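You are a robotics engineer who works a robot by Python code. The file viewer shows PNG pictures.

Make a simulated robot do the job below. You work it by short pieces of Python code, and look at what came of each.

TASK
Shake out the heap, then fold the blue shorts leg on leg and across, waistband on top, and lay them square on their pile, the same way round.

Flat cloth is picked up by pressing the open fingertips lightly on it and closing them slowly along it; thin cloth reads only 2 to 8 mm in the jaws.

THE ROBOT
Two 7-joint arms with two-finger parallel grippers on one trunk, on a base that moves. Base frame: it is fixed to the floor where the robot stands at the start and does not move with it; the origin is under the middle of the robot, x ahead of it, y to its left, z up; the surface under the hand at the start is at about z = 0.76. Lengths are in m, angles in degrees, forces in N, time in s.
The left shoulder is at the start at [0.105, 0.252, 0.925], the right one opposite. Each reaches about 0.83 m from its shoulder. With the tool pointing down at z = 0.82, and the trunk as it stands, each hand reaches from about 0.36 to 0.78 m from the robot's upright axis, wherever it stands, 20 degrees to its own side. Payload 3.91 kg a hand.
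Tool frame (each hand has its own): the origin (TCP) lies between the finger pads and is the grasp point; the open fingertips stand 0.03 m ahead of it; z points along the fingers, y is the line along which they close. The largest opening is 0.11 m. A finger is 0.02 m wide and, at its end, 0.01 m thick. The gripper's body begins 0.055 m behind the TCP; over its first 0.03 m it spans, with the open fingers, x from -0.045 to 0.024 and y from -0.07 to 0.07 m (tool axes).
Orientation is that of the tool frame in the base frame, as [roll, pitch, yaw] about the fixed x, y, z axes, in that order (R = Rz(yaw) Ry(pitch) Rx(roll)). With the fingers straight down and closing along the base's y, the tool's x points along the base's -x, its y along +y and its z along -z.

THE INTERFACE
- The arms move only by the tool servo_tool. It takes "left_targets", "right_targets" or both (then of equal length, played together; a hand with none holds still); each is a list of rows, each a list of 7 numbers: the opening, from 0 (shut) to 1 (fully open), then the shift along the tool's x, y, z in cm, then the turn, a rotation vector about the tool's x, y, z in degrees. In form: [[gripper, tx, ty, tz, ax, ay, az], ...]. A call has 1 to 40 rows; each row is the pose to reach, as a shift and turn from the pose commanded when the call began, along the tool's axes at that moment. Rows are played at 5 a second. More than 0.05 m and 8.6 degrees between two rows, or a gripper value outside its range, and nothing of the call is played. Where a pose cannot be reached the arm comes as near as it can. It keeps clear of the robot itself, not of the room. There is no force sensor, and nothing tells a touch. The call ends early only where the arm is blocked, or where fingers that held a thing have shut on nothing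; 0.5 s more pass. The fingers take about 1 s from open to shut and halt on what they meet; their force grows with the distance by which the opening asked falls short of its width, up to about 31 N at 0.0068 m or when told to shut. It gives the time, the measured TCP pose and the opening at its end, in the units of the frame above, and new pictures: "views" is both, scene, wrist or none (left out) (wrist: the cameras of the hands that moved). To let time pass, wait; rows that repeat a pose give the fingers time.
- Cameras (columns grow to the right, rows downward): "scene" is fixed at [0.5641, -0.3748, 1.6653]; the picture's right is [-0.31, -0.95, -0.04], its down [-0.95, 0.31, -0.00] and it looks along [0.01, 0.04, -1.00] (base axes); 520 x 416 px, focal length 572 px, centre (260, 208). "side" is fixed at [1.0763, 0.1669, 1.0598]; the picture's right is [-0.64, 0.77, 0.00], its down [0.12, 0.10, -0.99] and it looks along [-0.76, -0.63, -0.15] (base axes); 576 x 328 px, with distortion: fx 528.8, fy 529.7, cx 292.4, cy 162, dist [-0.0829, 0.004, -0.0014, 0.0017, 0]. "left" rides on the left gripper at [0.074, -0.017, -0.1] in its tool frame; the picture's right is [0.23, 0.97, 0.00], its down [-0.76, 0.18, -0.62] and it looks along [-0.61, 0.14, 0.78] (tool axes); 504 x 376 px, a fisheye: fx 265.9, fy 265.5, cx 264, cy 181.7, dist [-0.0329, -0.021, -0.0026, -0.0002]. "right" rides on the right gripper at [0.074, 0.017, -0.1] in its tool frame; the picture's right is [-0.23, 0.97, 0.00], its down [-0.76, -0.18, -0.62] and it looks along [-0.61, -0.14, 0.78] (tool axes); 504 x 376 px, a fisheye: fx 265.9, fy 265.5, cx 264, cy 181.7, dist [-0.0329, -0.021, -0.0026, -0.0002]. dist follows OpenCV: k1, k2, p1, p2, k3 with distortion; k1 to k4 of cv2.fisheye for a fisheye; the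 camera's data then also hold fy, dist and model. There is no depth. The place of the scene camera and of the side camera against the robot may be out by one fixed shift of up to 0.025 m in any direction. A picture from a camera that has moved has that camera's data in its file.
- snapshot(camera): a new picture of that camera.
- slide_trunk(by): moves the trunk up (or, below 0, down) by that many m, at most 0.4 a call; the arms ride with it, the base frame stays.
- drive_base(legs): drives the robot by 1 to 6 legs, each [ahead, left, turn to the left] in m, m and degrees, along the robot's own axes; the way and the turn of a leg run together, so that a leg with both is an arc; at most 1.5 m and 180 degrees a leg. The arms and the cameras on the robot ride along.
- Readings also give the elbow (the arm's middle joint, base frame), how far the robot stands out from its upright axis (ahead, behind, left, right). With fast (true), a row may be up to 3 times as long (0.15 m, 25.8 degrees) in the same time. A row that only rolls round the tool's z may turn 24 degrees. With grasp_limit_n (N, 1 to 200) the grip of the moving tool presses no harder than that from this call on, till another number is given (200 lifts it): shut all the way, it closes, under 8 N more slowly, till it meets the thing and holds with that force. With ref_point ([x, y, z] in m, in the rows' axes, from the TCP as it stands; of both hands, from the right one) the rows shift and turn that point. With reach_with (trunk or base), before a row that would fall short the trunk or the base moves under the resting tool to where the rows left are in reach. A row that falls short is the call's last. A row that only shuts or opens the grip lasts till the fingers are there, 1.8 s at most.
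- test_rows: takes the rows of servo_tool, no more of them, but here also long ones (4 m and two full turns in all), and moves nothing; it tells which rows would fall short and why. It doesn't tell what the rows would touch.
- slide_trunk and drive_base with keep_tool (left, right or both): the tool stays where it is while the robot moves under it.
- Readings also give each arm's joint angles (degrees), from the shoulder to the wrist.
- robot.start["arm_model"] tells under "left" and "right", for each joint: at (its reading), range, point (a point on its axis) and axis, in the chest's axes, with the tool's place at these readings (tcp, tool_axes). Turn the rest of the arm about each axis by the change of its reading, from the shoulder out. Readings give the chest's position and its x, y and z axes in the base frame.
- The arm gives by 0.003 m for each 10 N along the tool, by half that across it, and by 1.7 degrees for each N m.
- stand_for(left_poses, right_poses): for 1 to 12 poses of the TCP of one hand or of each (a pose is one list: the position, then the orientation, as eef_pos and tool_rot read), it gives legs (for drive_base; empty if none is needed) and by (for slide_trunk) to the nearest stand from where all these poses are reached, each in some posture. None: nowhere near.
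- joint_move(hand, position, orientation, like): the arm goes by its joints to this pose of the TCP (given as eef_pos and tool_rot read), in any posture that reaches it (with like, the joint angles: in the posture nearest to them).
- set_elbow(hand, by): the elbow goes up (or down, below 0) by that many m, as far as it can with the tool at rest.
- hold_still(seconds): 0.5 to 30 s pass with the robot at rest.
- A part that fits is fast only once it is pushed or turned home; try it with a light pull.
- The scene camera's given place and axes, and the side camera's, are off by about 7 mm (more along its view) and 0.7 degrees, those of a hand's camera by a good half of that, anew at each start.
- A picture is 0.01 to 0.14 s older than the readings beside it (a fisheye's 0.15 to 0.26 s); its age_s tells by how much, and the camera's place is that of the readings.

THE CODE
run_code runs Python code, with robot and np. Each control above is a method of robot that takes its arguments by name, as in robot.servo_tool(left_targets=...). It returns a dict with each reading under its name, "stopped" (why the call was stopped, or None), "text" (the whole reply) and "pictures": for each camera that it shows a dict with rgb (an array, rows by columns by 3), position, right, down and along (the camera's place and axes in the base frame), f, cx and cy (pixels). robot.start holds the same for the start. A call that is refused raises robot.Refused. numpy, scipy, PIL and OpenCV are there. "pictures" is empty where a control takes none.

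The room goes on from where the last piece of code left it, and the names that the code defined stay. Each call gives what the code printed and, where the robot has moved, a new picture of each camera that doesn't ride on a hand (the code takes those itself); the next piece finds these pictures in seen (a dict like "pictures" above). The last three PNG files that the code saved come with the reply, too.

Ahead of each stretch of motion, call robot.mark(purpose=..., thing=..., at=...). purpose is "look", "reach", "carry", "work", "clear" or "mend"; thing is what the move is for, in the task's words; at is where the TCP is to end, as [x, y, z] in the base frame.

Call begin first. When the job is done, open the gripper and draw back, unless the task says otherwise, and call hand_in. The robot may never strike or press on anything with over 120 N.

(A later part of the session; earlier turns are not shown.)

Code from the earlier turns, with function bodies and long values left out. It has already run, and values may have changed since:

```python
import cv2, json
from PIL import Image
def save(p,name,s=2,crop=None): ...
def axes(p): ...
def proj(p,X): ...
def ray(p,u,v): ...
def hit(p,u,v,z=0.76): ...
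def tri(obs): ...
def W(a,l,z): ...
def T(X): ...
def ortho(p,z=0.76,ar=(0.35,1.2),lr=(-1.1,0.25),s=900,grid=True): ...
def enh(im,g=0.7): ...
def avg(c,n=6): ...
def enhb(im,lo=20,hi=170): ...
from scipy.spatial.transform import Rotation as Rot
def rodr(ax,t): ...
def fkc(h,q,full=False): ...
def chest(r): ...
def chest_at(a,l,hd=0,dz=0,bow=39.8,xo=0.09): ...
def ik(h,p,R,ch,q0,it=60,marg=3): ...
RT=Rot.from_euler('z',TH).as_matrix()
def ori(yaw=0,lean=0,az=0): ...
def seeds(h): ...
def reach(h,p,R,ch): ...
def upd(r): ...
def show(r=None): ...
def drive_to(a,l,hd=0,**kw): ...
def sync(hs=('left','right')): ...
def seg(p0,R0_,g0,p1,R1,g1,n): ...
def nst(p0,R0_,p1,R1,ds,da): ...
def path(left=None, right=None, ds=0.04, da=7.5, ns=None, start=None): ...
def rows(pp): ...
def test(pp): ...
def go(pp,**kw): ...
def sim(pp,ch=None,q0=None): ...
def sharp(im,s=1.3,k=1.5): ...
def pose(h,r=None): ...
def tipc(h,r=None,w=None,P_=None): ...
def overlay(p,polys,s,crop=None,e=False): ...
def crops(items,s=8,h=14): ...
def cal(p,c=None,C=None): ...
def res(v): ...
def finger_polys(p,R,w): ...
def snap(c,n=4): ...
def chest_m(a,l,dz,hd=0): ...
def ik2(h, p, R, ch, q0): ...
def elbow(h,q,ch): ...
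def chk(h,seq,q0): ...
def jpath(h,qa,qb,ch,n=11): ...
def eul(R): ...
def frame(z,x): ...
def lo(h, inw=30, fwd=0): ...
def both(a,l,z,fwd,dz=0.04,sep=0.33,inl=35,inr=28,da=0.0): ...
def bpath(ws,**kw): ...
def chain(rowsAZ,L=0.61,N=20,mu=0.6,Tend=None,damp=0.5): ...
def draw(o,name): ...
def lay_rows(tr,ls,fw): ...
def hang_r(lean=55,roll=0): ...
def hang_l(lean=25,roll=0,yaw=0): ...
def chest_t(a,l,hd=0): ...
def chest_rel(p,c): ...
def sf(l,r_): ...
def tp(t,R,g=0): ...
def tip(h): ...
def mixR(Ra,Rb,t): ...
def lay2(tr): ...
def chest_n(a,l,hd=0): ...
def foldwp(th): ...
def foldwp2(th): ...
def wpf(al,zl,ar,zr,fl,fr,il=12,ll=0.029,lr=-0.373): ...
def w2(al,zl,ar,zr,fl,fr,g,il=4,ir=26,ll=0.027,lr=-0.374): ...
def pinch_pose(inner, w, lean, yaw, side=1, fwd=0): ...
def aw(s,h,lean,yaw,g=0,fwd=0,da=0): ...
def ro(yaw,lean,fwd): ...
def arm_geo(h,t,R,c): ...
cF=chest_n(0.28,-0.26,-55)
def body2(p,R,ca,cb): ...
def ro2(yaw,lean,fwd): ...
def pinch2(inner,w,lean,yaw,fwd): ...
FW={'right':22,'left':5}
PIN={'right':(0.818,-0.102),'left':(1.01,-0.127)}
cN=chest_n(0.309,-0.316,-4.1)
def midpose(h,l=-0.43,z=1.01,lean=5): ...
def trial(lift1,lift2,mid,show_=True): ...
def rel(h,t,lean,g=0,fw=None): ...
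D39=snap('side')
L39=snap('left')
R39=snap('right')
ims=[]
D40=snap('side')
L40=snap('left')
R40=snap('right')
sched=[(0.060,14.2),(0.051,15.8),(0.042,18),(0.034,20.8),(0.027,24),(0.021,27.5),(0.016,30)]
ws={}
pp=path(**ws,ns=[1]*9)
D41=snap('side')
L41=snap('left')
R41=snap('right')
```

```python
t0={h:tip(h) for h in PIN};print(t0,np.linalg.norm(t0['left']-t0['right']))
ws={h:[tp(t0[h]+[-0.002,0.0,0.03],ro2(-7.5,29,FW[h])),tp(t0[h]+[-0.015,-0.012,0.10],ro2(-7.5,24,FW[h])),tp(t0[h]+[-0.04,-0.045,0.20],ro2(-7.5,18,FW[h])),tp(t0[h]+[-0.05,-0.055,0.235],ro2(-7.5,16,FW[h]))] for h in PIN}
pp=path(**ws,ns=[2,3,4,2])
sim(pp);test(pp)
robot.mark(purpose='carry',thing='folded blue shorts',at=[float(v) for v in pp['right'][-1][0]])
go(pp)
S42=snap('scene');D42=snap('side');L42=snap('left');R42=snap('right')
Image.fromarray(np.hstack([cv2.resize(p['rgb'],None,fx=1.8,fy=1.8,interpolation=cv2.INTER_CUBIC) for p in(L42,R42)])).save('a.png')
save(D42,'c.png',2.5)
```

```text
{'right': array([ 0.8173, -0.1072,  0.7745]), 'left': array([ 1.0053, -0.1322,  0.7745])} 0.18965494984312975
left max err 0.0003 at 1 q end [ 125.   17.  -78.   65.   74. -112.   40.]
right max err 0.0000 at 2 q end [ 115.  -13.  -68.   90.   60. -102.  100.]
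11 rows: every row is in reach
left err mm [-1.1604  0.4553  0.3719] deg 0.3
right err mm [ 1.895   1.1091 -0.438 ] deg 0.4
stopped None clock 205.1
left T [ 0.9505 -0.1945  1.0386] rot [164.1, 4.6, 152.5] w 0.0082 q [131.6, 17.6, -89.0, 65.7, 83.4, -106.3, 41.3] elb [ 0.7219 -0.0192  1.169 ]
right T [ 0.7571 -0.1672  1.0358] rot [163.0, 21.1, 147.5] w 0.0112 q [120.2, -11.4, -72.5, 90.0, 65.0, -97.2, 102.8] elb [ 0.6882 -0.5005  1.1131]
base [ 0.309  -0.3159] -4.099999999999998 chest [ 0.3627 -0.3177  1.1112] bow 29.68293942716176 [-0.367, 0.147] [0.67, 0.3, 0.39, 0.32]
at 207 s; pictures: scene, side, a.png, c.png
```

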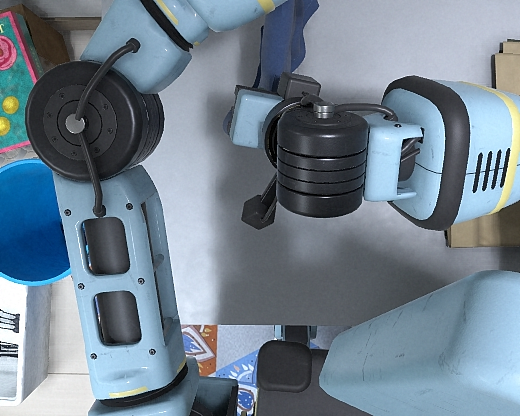

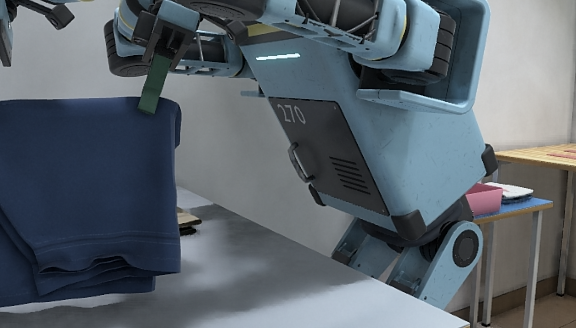

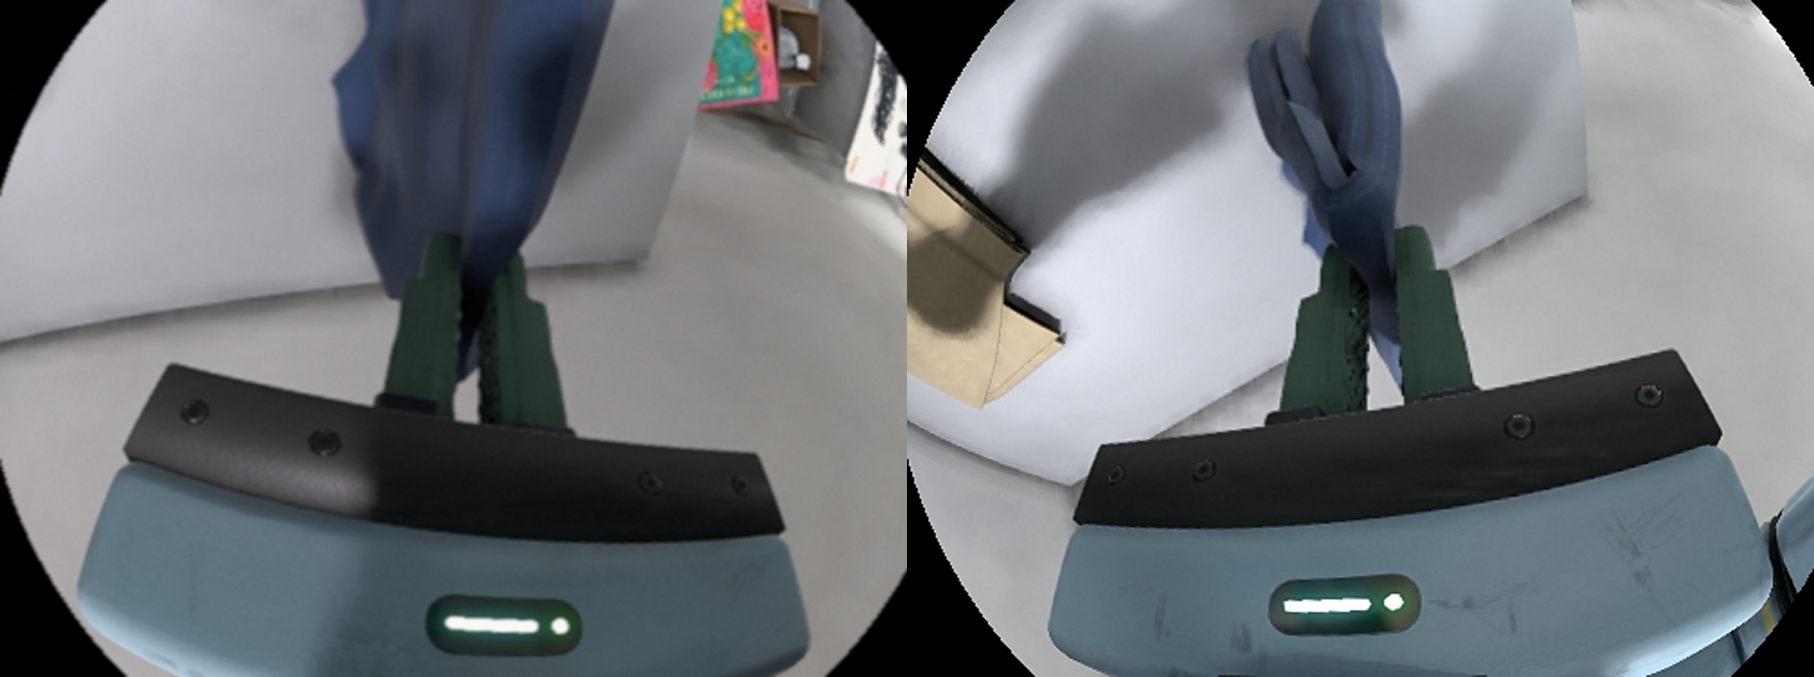

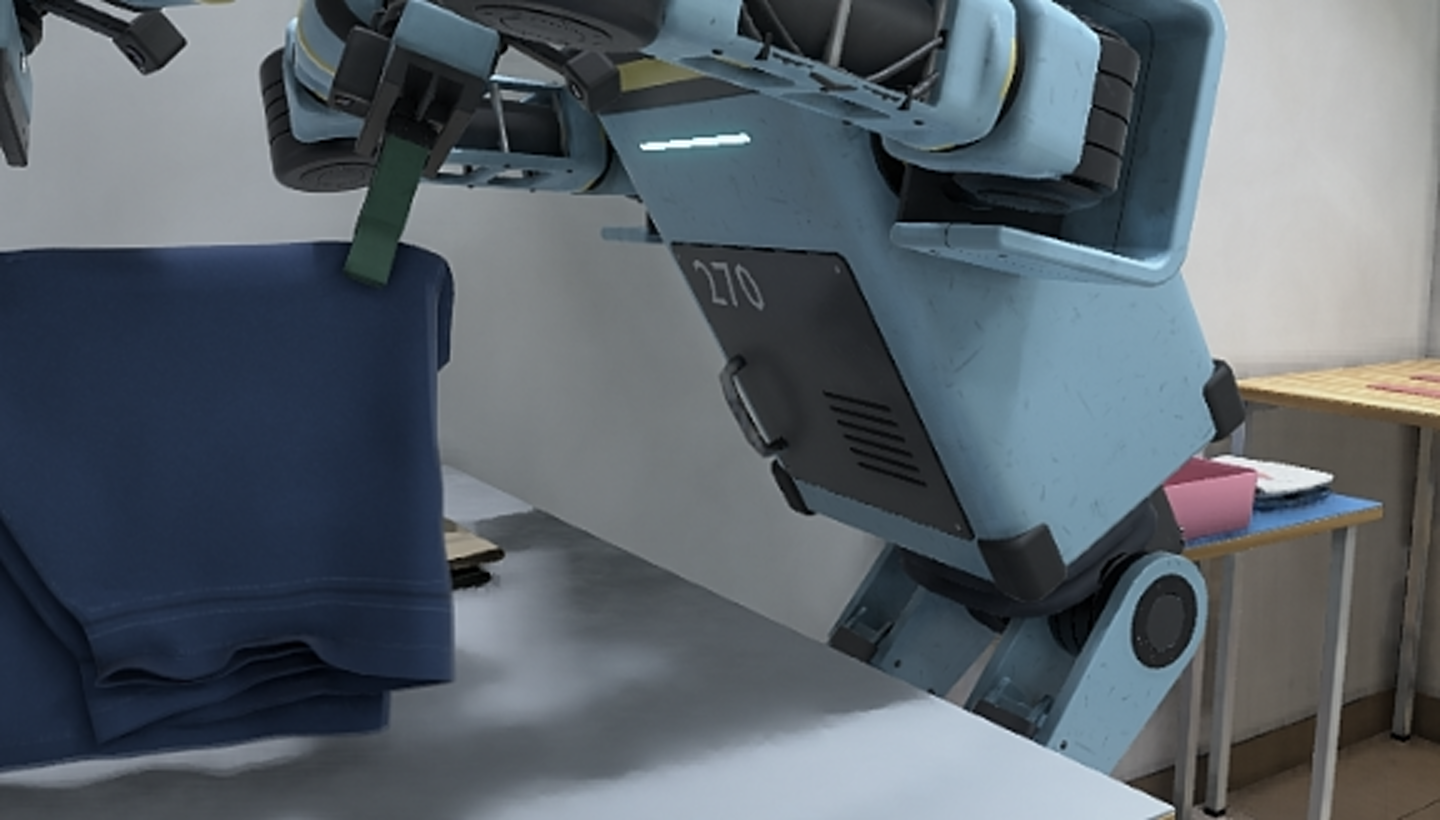

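```python
def hitplane(p,u,v,P0,n):
    d=ray(p,u,v);return p['position']+d*((P0-p['position'])@n)/(d@n)
nrm=RT@Rot.from_euler('z',-7.5,degrees=True).as_matrix()@np.array([0,1,0])
tr=W(*tip('right'));print('tips',tip('right'),tip('left'))
for nm,u,v,off in(('fingertip',366,278,0.012),('apex',330,242,0.0),('apex near corner',445,258,0),('near edge mid',440,480,0.01),('waist near corner',453,681,0.015),('waist far top',98,682,0.015),('waist far low',100,742,0.0),('hem near corner',388,728,-0.01),('hem far',0,768,-0.01),('crotch',448,365,-0.02)):
    print(nm,[np.round(T(hitplane(D42,(u+.5)/2.5-.5,(v+.5)/2.5-.5,tr+nrm*(off+d),nrm)),3) for d in(-0.015,0,0.015)])
im=D42['rgb'][80:328,0:220].astype(float);im=np.clip(im*2.6,0,255).astype(np.uint8)
save(im,'a.png',5)
im=np.clip(R42['rgb'][0:200,150:330].astype(float)*1.6,0,255).astype(np.uint8);save(im,'b.png',5)
im=np.clip(S42['rgb'][0:140,220:340].astype(float)*1.6,0,255).astype(np.uint8);save(im,'c.png',6)
```

```text
tips [ 0.7673 -0.1622  1.0095] [ 0.9553 -0.1872  1.0095]
fingertip [array([ 0.765, -0.165,  1.015]), array([ 0.77 , -0.15 ,  1.016]), array([ 0.774, -0.136,  1.017])]
apex [array([ 0.779, -0.179,  1.033]), array([ 0.783, -0.164,  1.034]), array([ 0.787, -0.15 ,  1.034])]
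apex near corner [array([ 0.721, -0.171,  1.023]), array([ 0.726, -0.157,  1.024]), array([ 0.731, -0.142,  1.025])]
near edge mid [array([ 0.731, -0.162,  0.907]), array([ 0.736, -0.148,  0.911]), array([ 0.741, -0.134,  0.914])]
waist near corner [array([ 0.731, -0.157,  0.797]), array([ 0.736, -0.143,  0.803]), array([ 0.741, -0.128,  0.809])]
waist far top [array([ 0.906, -0.18 ,  0.823]), array([ 0.908, -0.165,  0.828]), array([ 0.909, -0.151,  0.833])]
waist far low [array([ 0.907, -0.196,  0.786]), array([ 0.909, -0.181,  0.792]), array([ 0.91 , -0.166,  0.798])]
hem near corner [array([ 0.76 , -0.186,  0.766]), array([ 0.764, -0.172,  0.772]), array([ 0.769, -0.157,  0.778])]
hem far [array([ 0.955, -0.212,  0.776]), array([ 0.955, -0.197,  0.782]), array([ 0.955, -0.182,  0.788])]
crotch [array([ 0.714, -0.19 ,  0.964]), array([ 0.72 , -0.176,  0.966]), array([ 0.725, -0.162,  0.968])]
at 207 s; pictures: a.png, b.png, c.png
```

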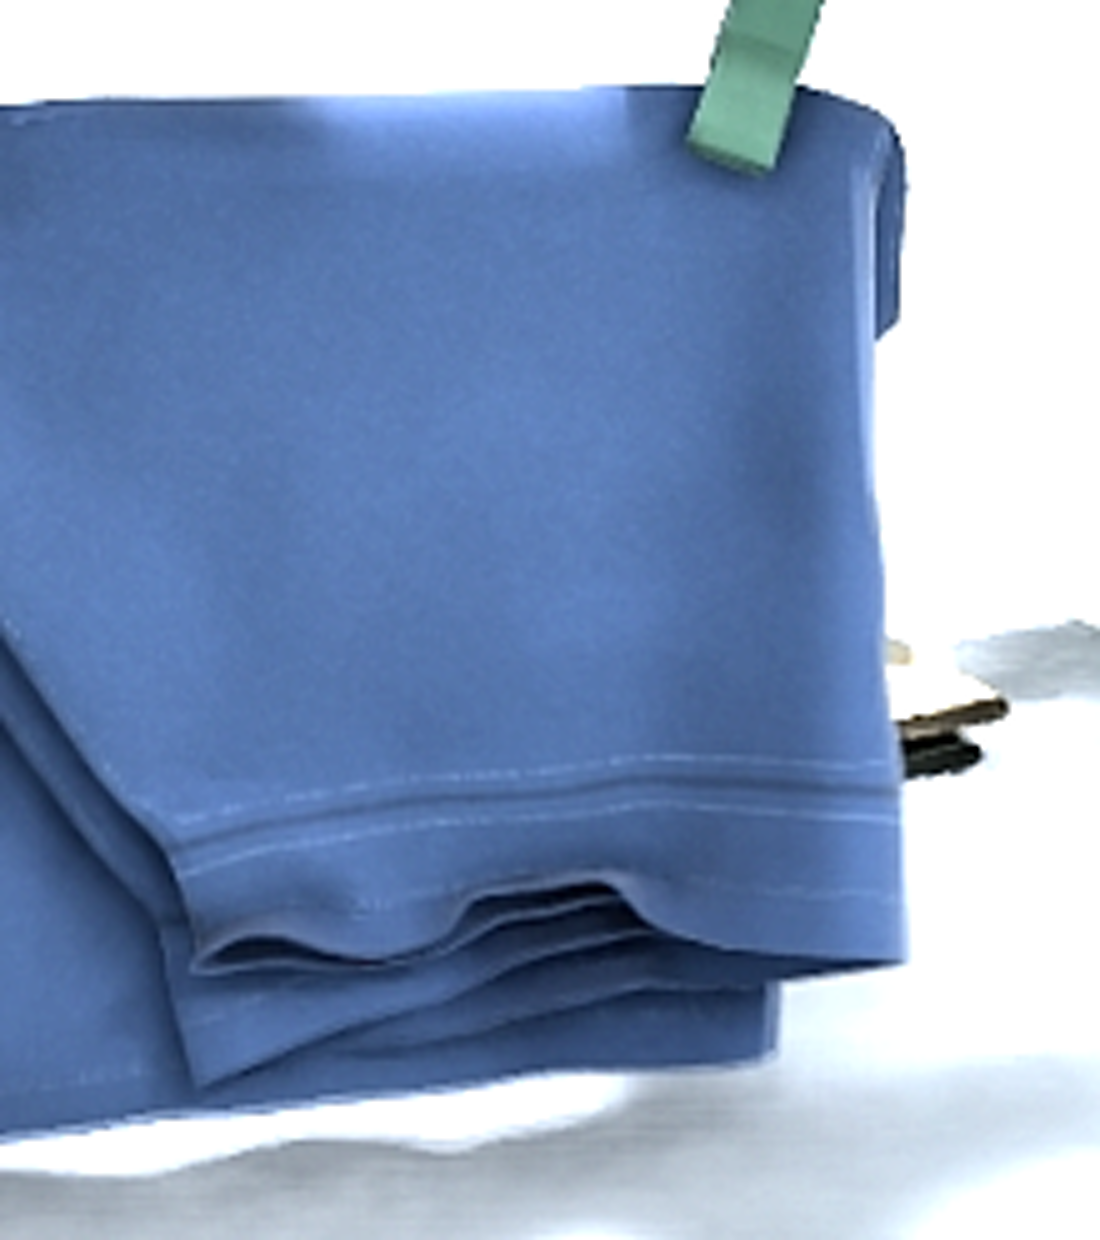

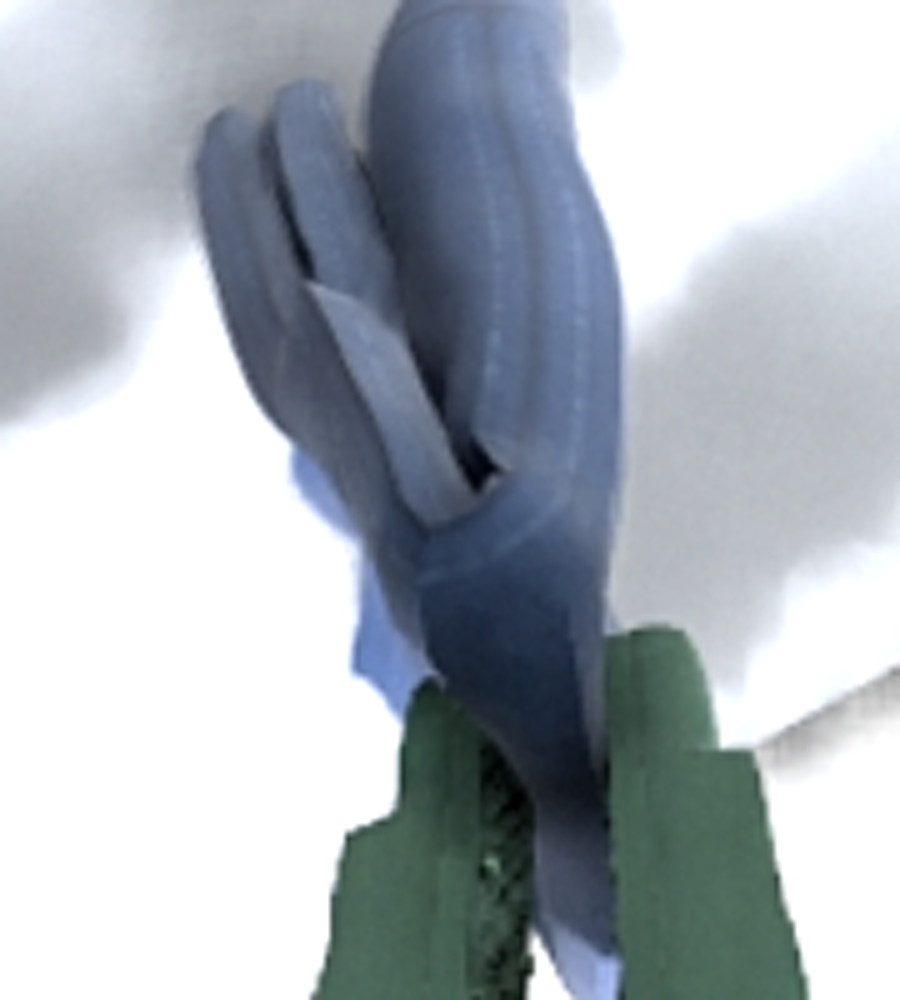

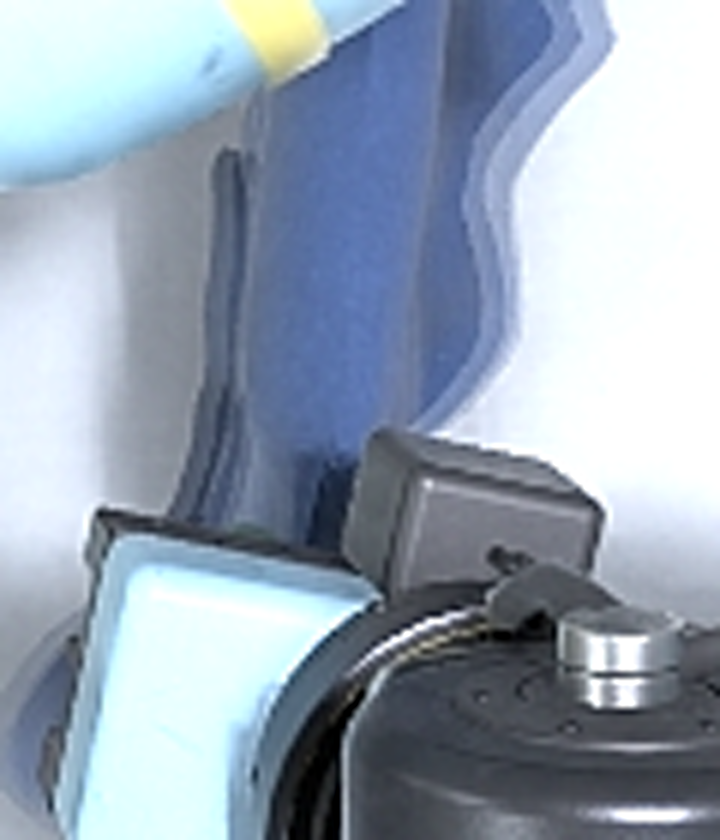

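```python
SEP=0.1897
A1={'right':0.627,'left':0.627+SEP}
def pk(c,yaw,lean,g=0,fw=FW):
    # both hands from the right tip c, the packet's yaw and the lean
    d=np.array([np.cos(np.radians(yaw)),np.sin(np.radians(yaw)),0])
    return (tp(np.array(c)+SEP*d,ro2(yaw,lean,fw['left']),g),tp(np.array(c),ro2(yaw,lean,fw['right']),g))
def toN(c):
    return body2(c,np.eye(3),cF,cN)[0]
for l_,z_,le in((-0.43,1.052,10),(-0.43,1.052,5),(-0.42,1.052,10),(-0.44,1.052,12)):
    cm=toN((A1['right'],l_,z_));c0_=tip('right')
    ws=[]
    for t in np.arange(1,9)/8:
        c=c0_+(cm-c0_)*t;c[2]=c0_[2]+(z_-c0_[2])*min(1,2*t)
        ws.append(pk(c,-7.5+(50.9+7.5)*t,16+(le-16)*t))
    pp=bpath(ws,ns=[1]*8);print(l_,z_,le,cm);sim(pp);test(pp)
```

```text
-0.43 1.052 10 [ 0.6598 -0.1539  1.052 ]
left max err 0.0001 at 5 q end [ 146.   57.  -94.  106.  106. -114.  105.]
right max err 0.0000 at 0 q end [121.  -9. -64. 101.  83. -94.  55.]
8 rows: every row is in reach
-0.43 1.052 5 [ 0.6598 -0.1539  1.052 ]
left max err 0.0001 at 3 q end [ 139.   60.  -84.  109.  104. -114.  106.]
right max err 0.0000 at 0 q end [123. -11. -66. 101.  82. -96.  55.]
8 rows: every row is in reach
-0.42 1.052 10 [ 0.652  -0.1476  1.052 ]
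left max err 0.0001 at 5 q end [ 147.   59.  -95.  108.  107. -114.  105.]
right max err 0.0000 at 0 q end [121. -11. -64. 101.  83. -94.  56.]
8 rows: every row is in reach
-0.44 1.052 12 [ 0.6675 -0.1602  1.052 ]
left max err 0.0002 at 4 q end [ 147.   54.  -97.  103.  107. -114.  104.]
right max err 0.0000 at 0 q end [120.  -8. -63. 101.  84. -94.  54.]
8 rows: every row is in reach
at 209 s; pictures: scene, side
```

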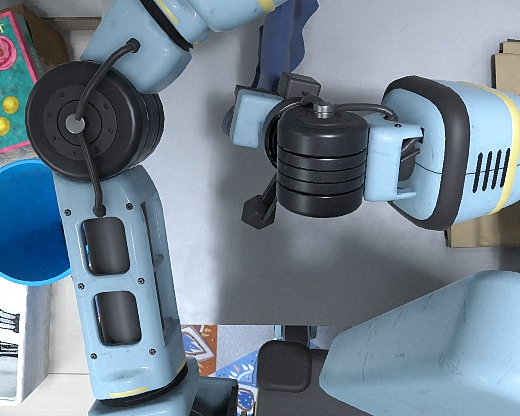

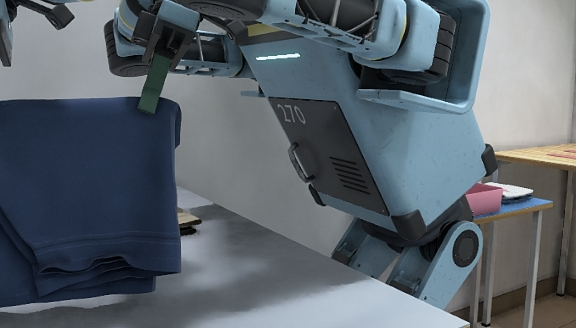

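```python
l_,z_,le=-0.425,1.052,10
cm=toN((A1['right'],l_,z_));c0_=tip('right');ws=[]
for t in (0.05,0.14,0.25,0.375,0.5,0.625,0.75,0.86,0.95,1.0):
    c=c0_+(cm-c0_)*t;c[2]=c0_[2]+(z_-c0_[2])*min(1,2*t)
    ws.append(pk(c,-7.5+(50.9+7.5)*t,16+(le-16)*t))
pp=bpath(ws,ns=[1]*10);test(pp)
robot.mark(purpose='carry',thing='folded blue shorts to their pile',at=[float(v) for v in W(*pk((A1['right'],l_,z_),0,le)[1][0])])
r=go(pp)
if not r['stopped']:
    r=drive_to(0.28,-0.26,-55);print(r['stopped']);sync();show()
    print('tips',tip('right'),tip('left'))
S43=snap('scene');D43=snap('side');L43=snap('left');R43=snap('right')
Image.fromarray(np.hstack([cv2.resize(p['rgb'],None,fx=1.8,fy=1.8,interpolation=cv2.INTER_CUBIC) for p in(L43,R43)])).save('a.png')
save(D43,'c.png',2.5)
```

```text
10 rows: every row is in reach
left err mm [-0.2161 -0.1214 -0.3318] deg 0.7
right err mm [ 0.8971  1.7833 -0.8929] deg 0.2
stopped None clock 211.0
left T [ 0.7777 -0.009   1.0811] rot [170.2, 4.4, -148.7] w 0.0077 q [153.5, 57.5, -104.3, 107.1, 109.2, -109.3, 102.7] elb [0.5894 0.1833 1.21  ]
right T [ 0.6534 -0.1608  1.0785] rot [169.3, 21.8, -151.4] w 0.0073 q [120.1, -10.2, -64.2, 100.6, 82.3, -94.5, 55.4] elb [ 0.6889 -0.5085  1.1191]
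base [ 0.309  -0.3159] -4.099999999999998 chest [ 0.3619 -0.3175  1.1128] bow 29.557712759012155 [-0.367, 0.147] [0.52, 0.3, 0.59, 0.32]
stopped in leg 1: the robot was blocked (the scanner: something stands in the base's way); the commanded pose is now the measured one
stopped stopped in leg 1: the robot was blocked (the scanner: something stands in the base's way); the commanded pose is now the measured one clock 217.2
left T [ 0.8434 -0.2286  1.0804] rot [170.2, 4.4, -175.3] w 0.0077 q [153.4, 57.5, -104.3, 107.1, 109.3, -109.2, 103.1] elb [0.7639 0.0286 1.2099]
right T [ 0.6644 -0.3062  1.0778] rot [169.3, 21.9, -178.1] w 0.0073 q [120.0, -10.3, -64.3, 100.5, 82.2, -94.4, 55.1] elb [ 0.5383 -0.6326  1.1178]
base [ 0.2883 -0.2866] -31.099999999999998 chest [ 0.3331 -0.3148  1.1128] bow 29.564299761178013 [-0.367, 0.147] [0.52, 0.3, 0.59, 0.32]
tips [ 0.6728 -0.2972  1.0504] [ 0.8434 -0.223   1.0509]
at 218 s; pictures: scene, side, a.png, c.png
```

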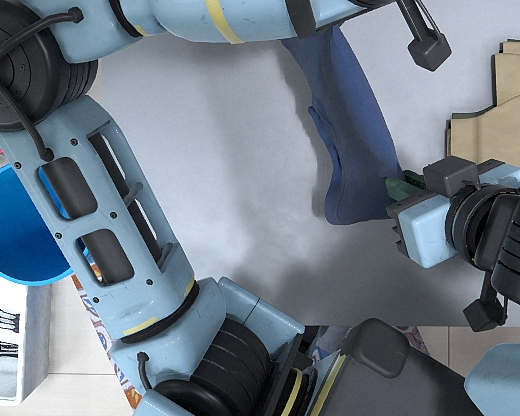

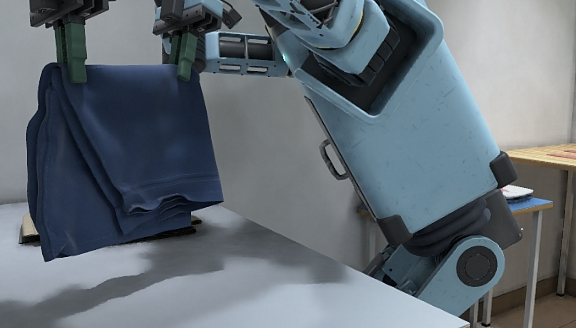

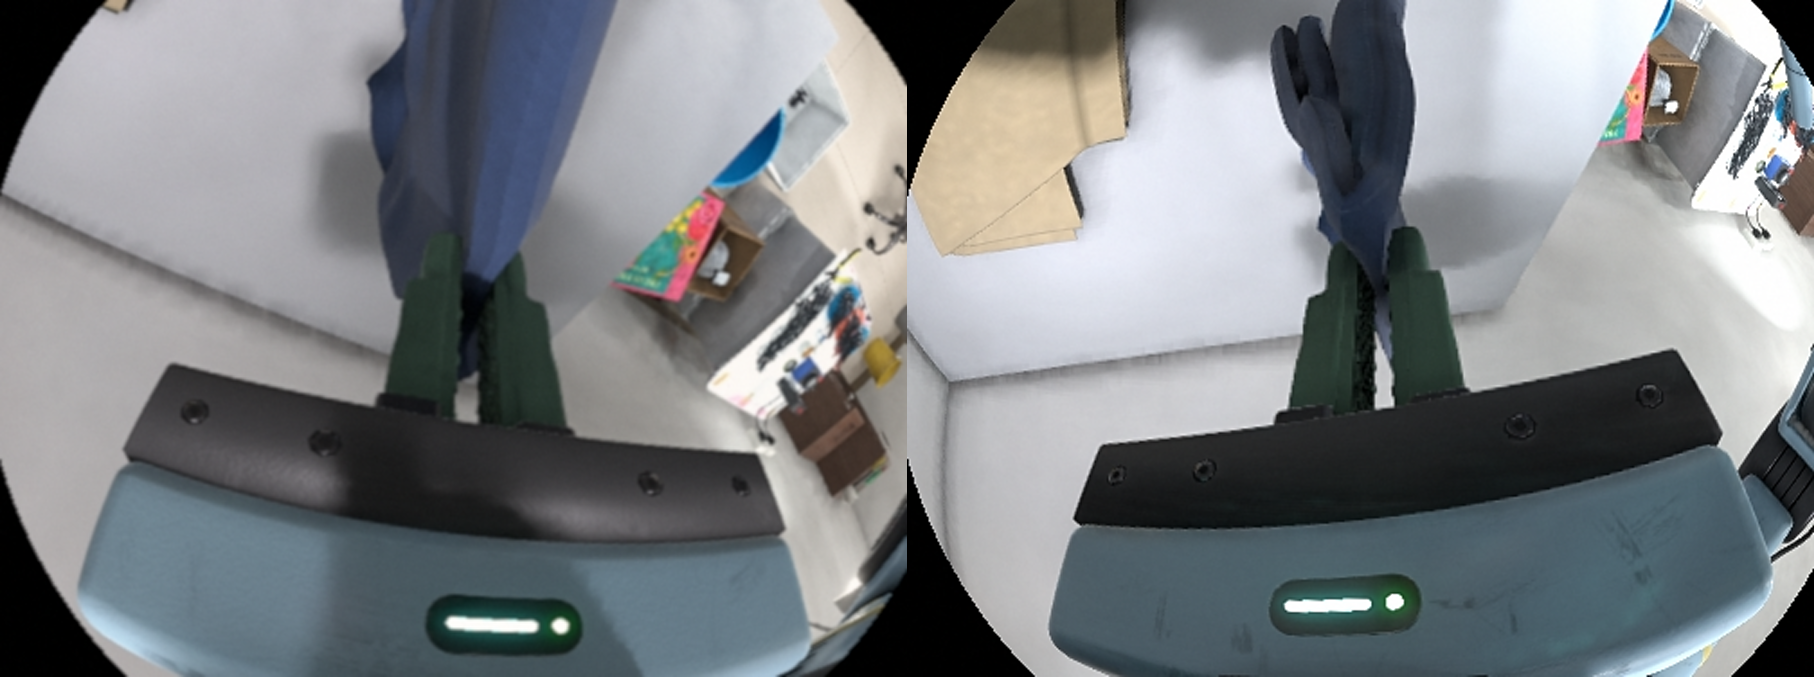

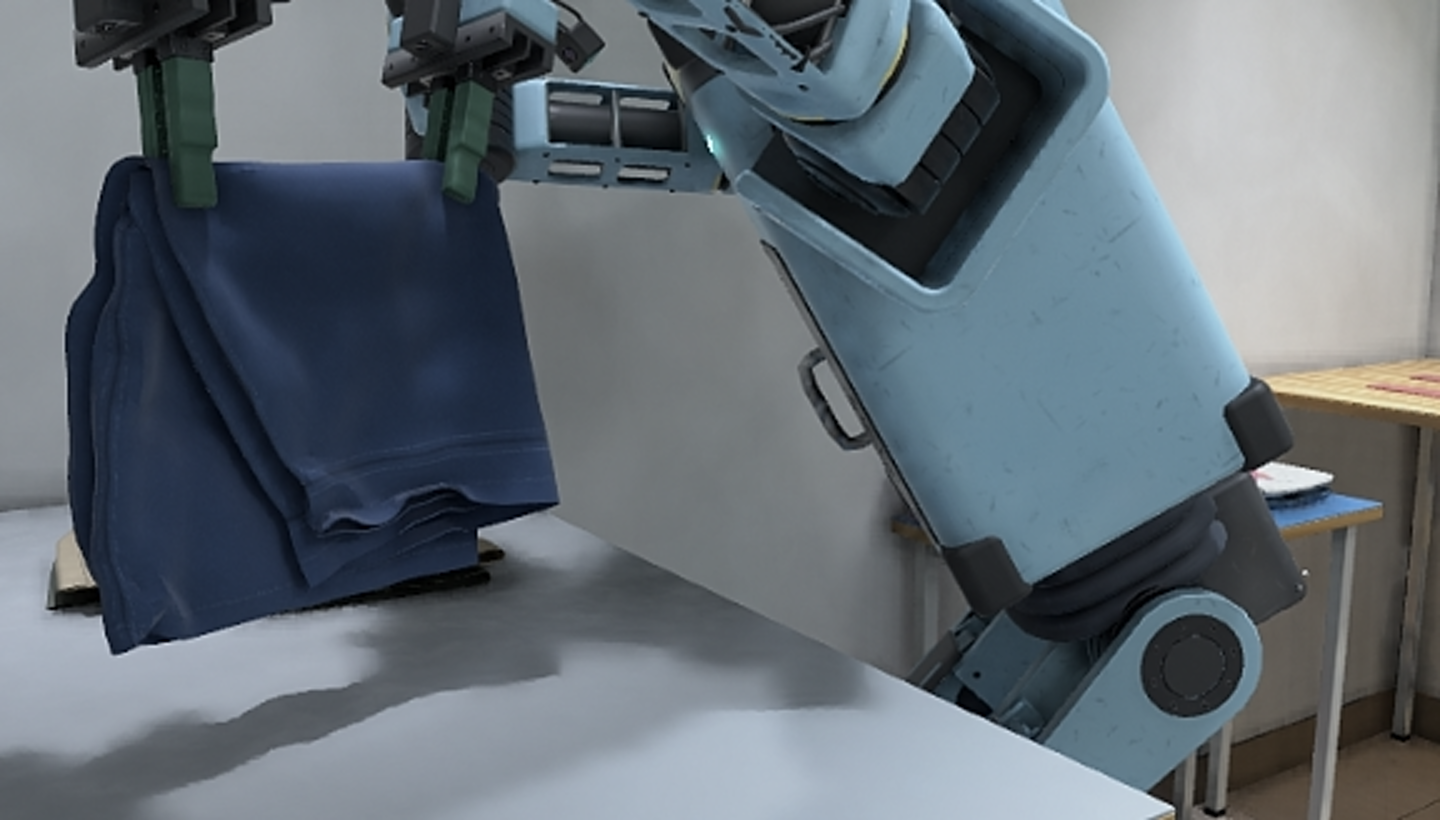

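```python
print(r['text'])
D44=snap('side');R44=snap('right');S44=snap('scene')
tr=W(*tip('right'));tl=W(*tip('left'));d=(tl-tr)/np.linalg.norm(tl-tr);nrm=np.cross([0,0,1],d)
im=np.clip(D44['rgb'][40:290,10:250].astype(float)*2.6,0,255).astype(np.uint8);save(im,'a.png',5)
im=np.clip(R44['rgb'][0:200,150:330].astype(float)*2.2,0,255).astype(np.uint8);save(im,'b.png',5)
Image.fromarray(np.vstack([np.hstack([cv2.resize(globals()[n]['rgb'],None,fx=1.3,fy=1.3) for n in ns]) for ns in(('L_','R_','L5'),('L10','R10','R5'),('L15','R15','L25'))])).save('c.png')
```

```text
clock: 217.2
left_eef_pos: [0.7281, -0.4831, 1.0804]
left_tool_rot: [170.2, 4.4, -175.3]
left_gripper_width: 0.0077
left_joint angles: [153.4, 57.5, -104.3, 107.1, 109.3, -109.2, 103.1]
left_elbow: [0.7339, -0.214, 1.2099]
right_eef_pos: [0.5338, -0.5003, 1.0778]
right_tool_rot: [169.3, 21.9, -178.1]
right_gripper_width: 0.0073
right_joint angles: [120.0, -10.3, -64.3, 100.5, 82.2, -94.4, 55.1]
right_elbow: [0.3111, -0.7702, 1.1178]
trunk travel left (down, up): [-0.367, 0.147]
robot x, y, heading: [0.1831, -0.363, -49.5]
stands out: [0.52, 0.3, 0.59, 0.32]
chest position: [0.2167, -0.4038, 1.1128]
chest axes: [[0.5642, -0.6621, -0.4934], [0.7611, 0.6486, -0.0001], [0.3201, -0.3754, 0.8698]]
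stopped in leg 1: the robot was blocked (the scanner: something stands in the base's way); the commanded pose is now the measured one
at 218 s; pictures: a.png, b.png, c.png
```

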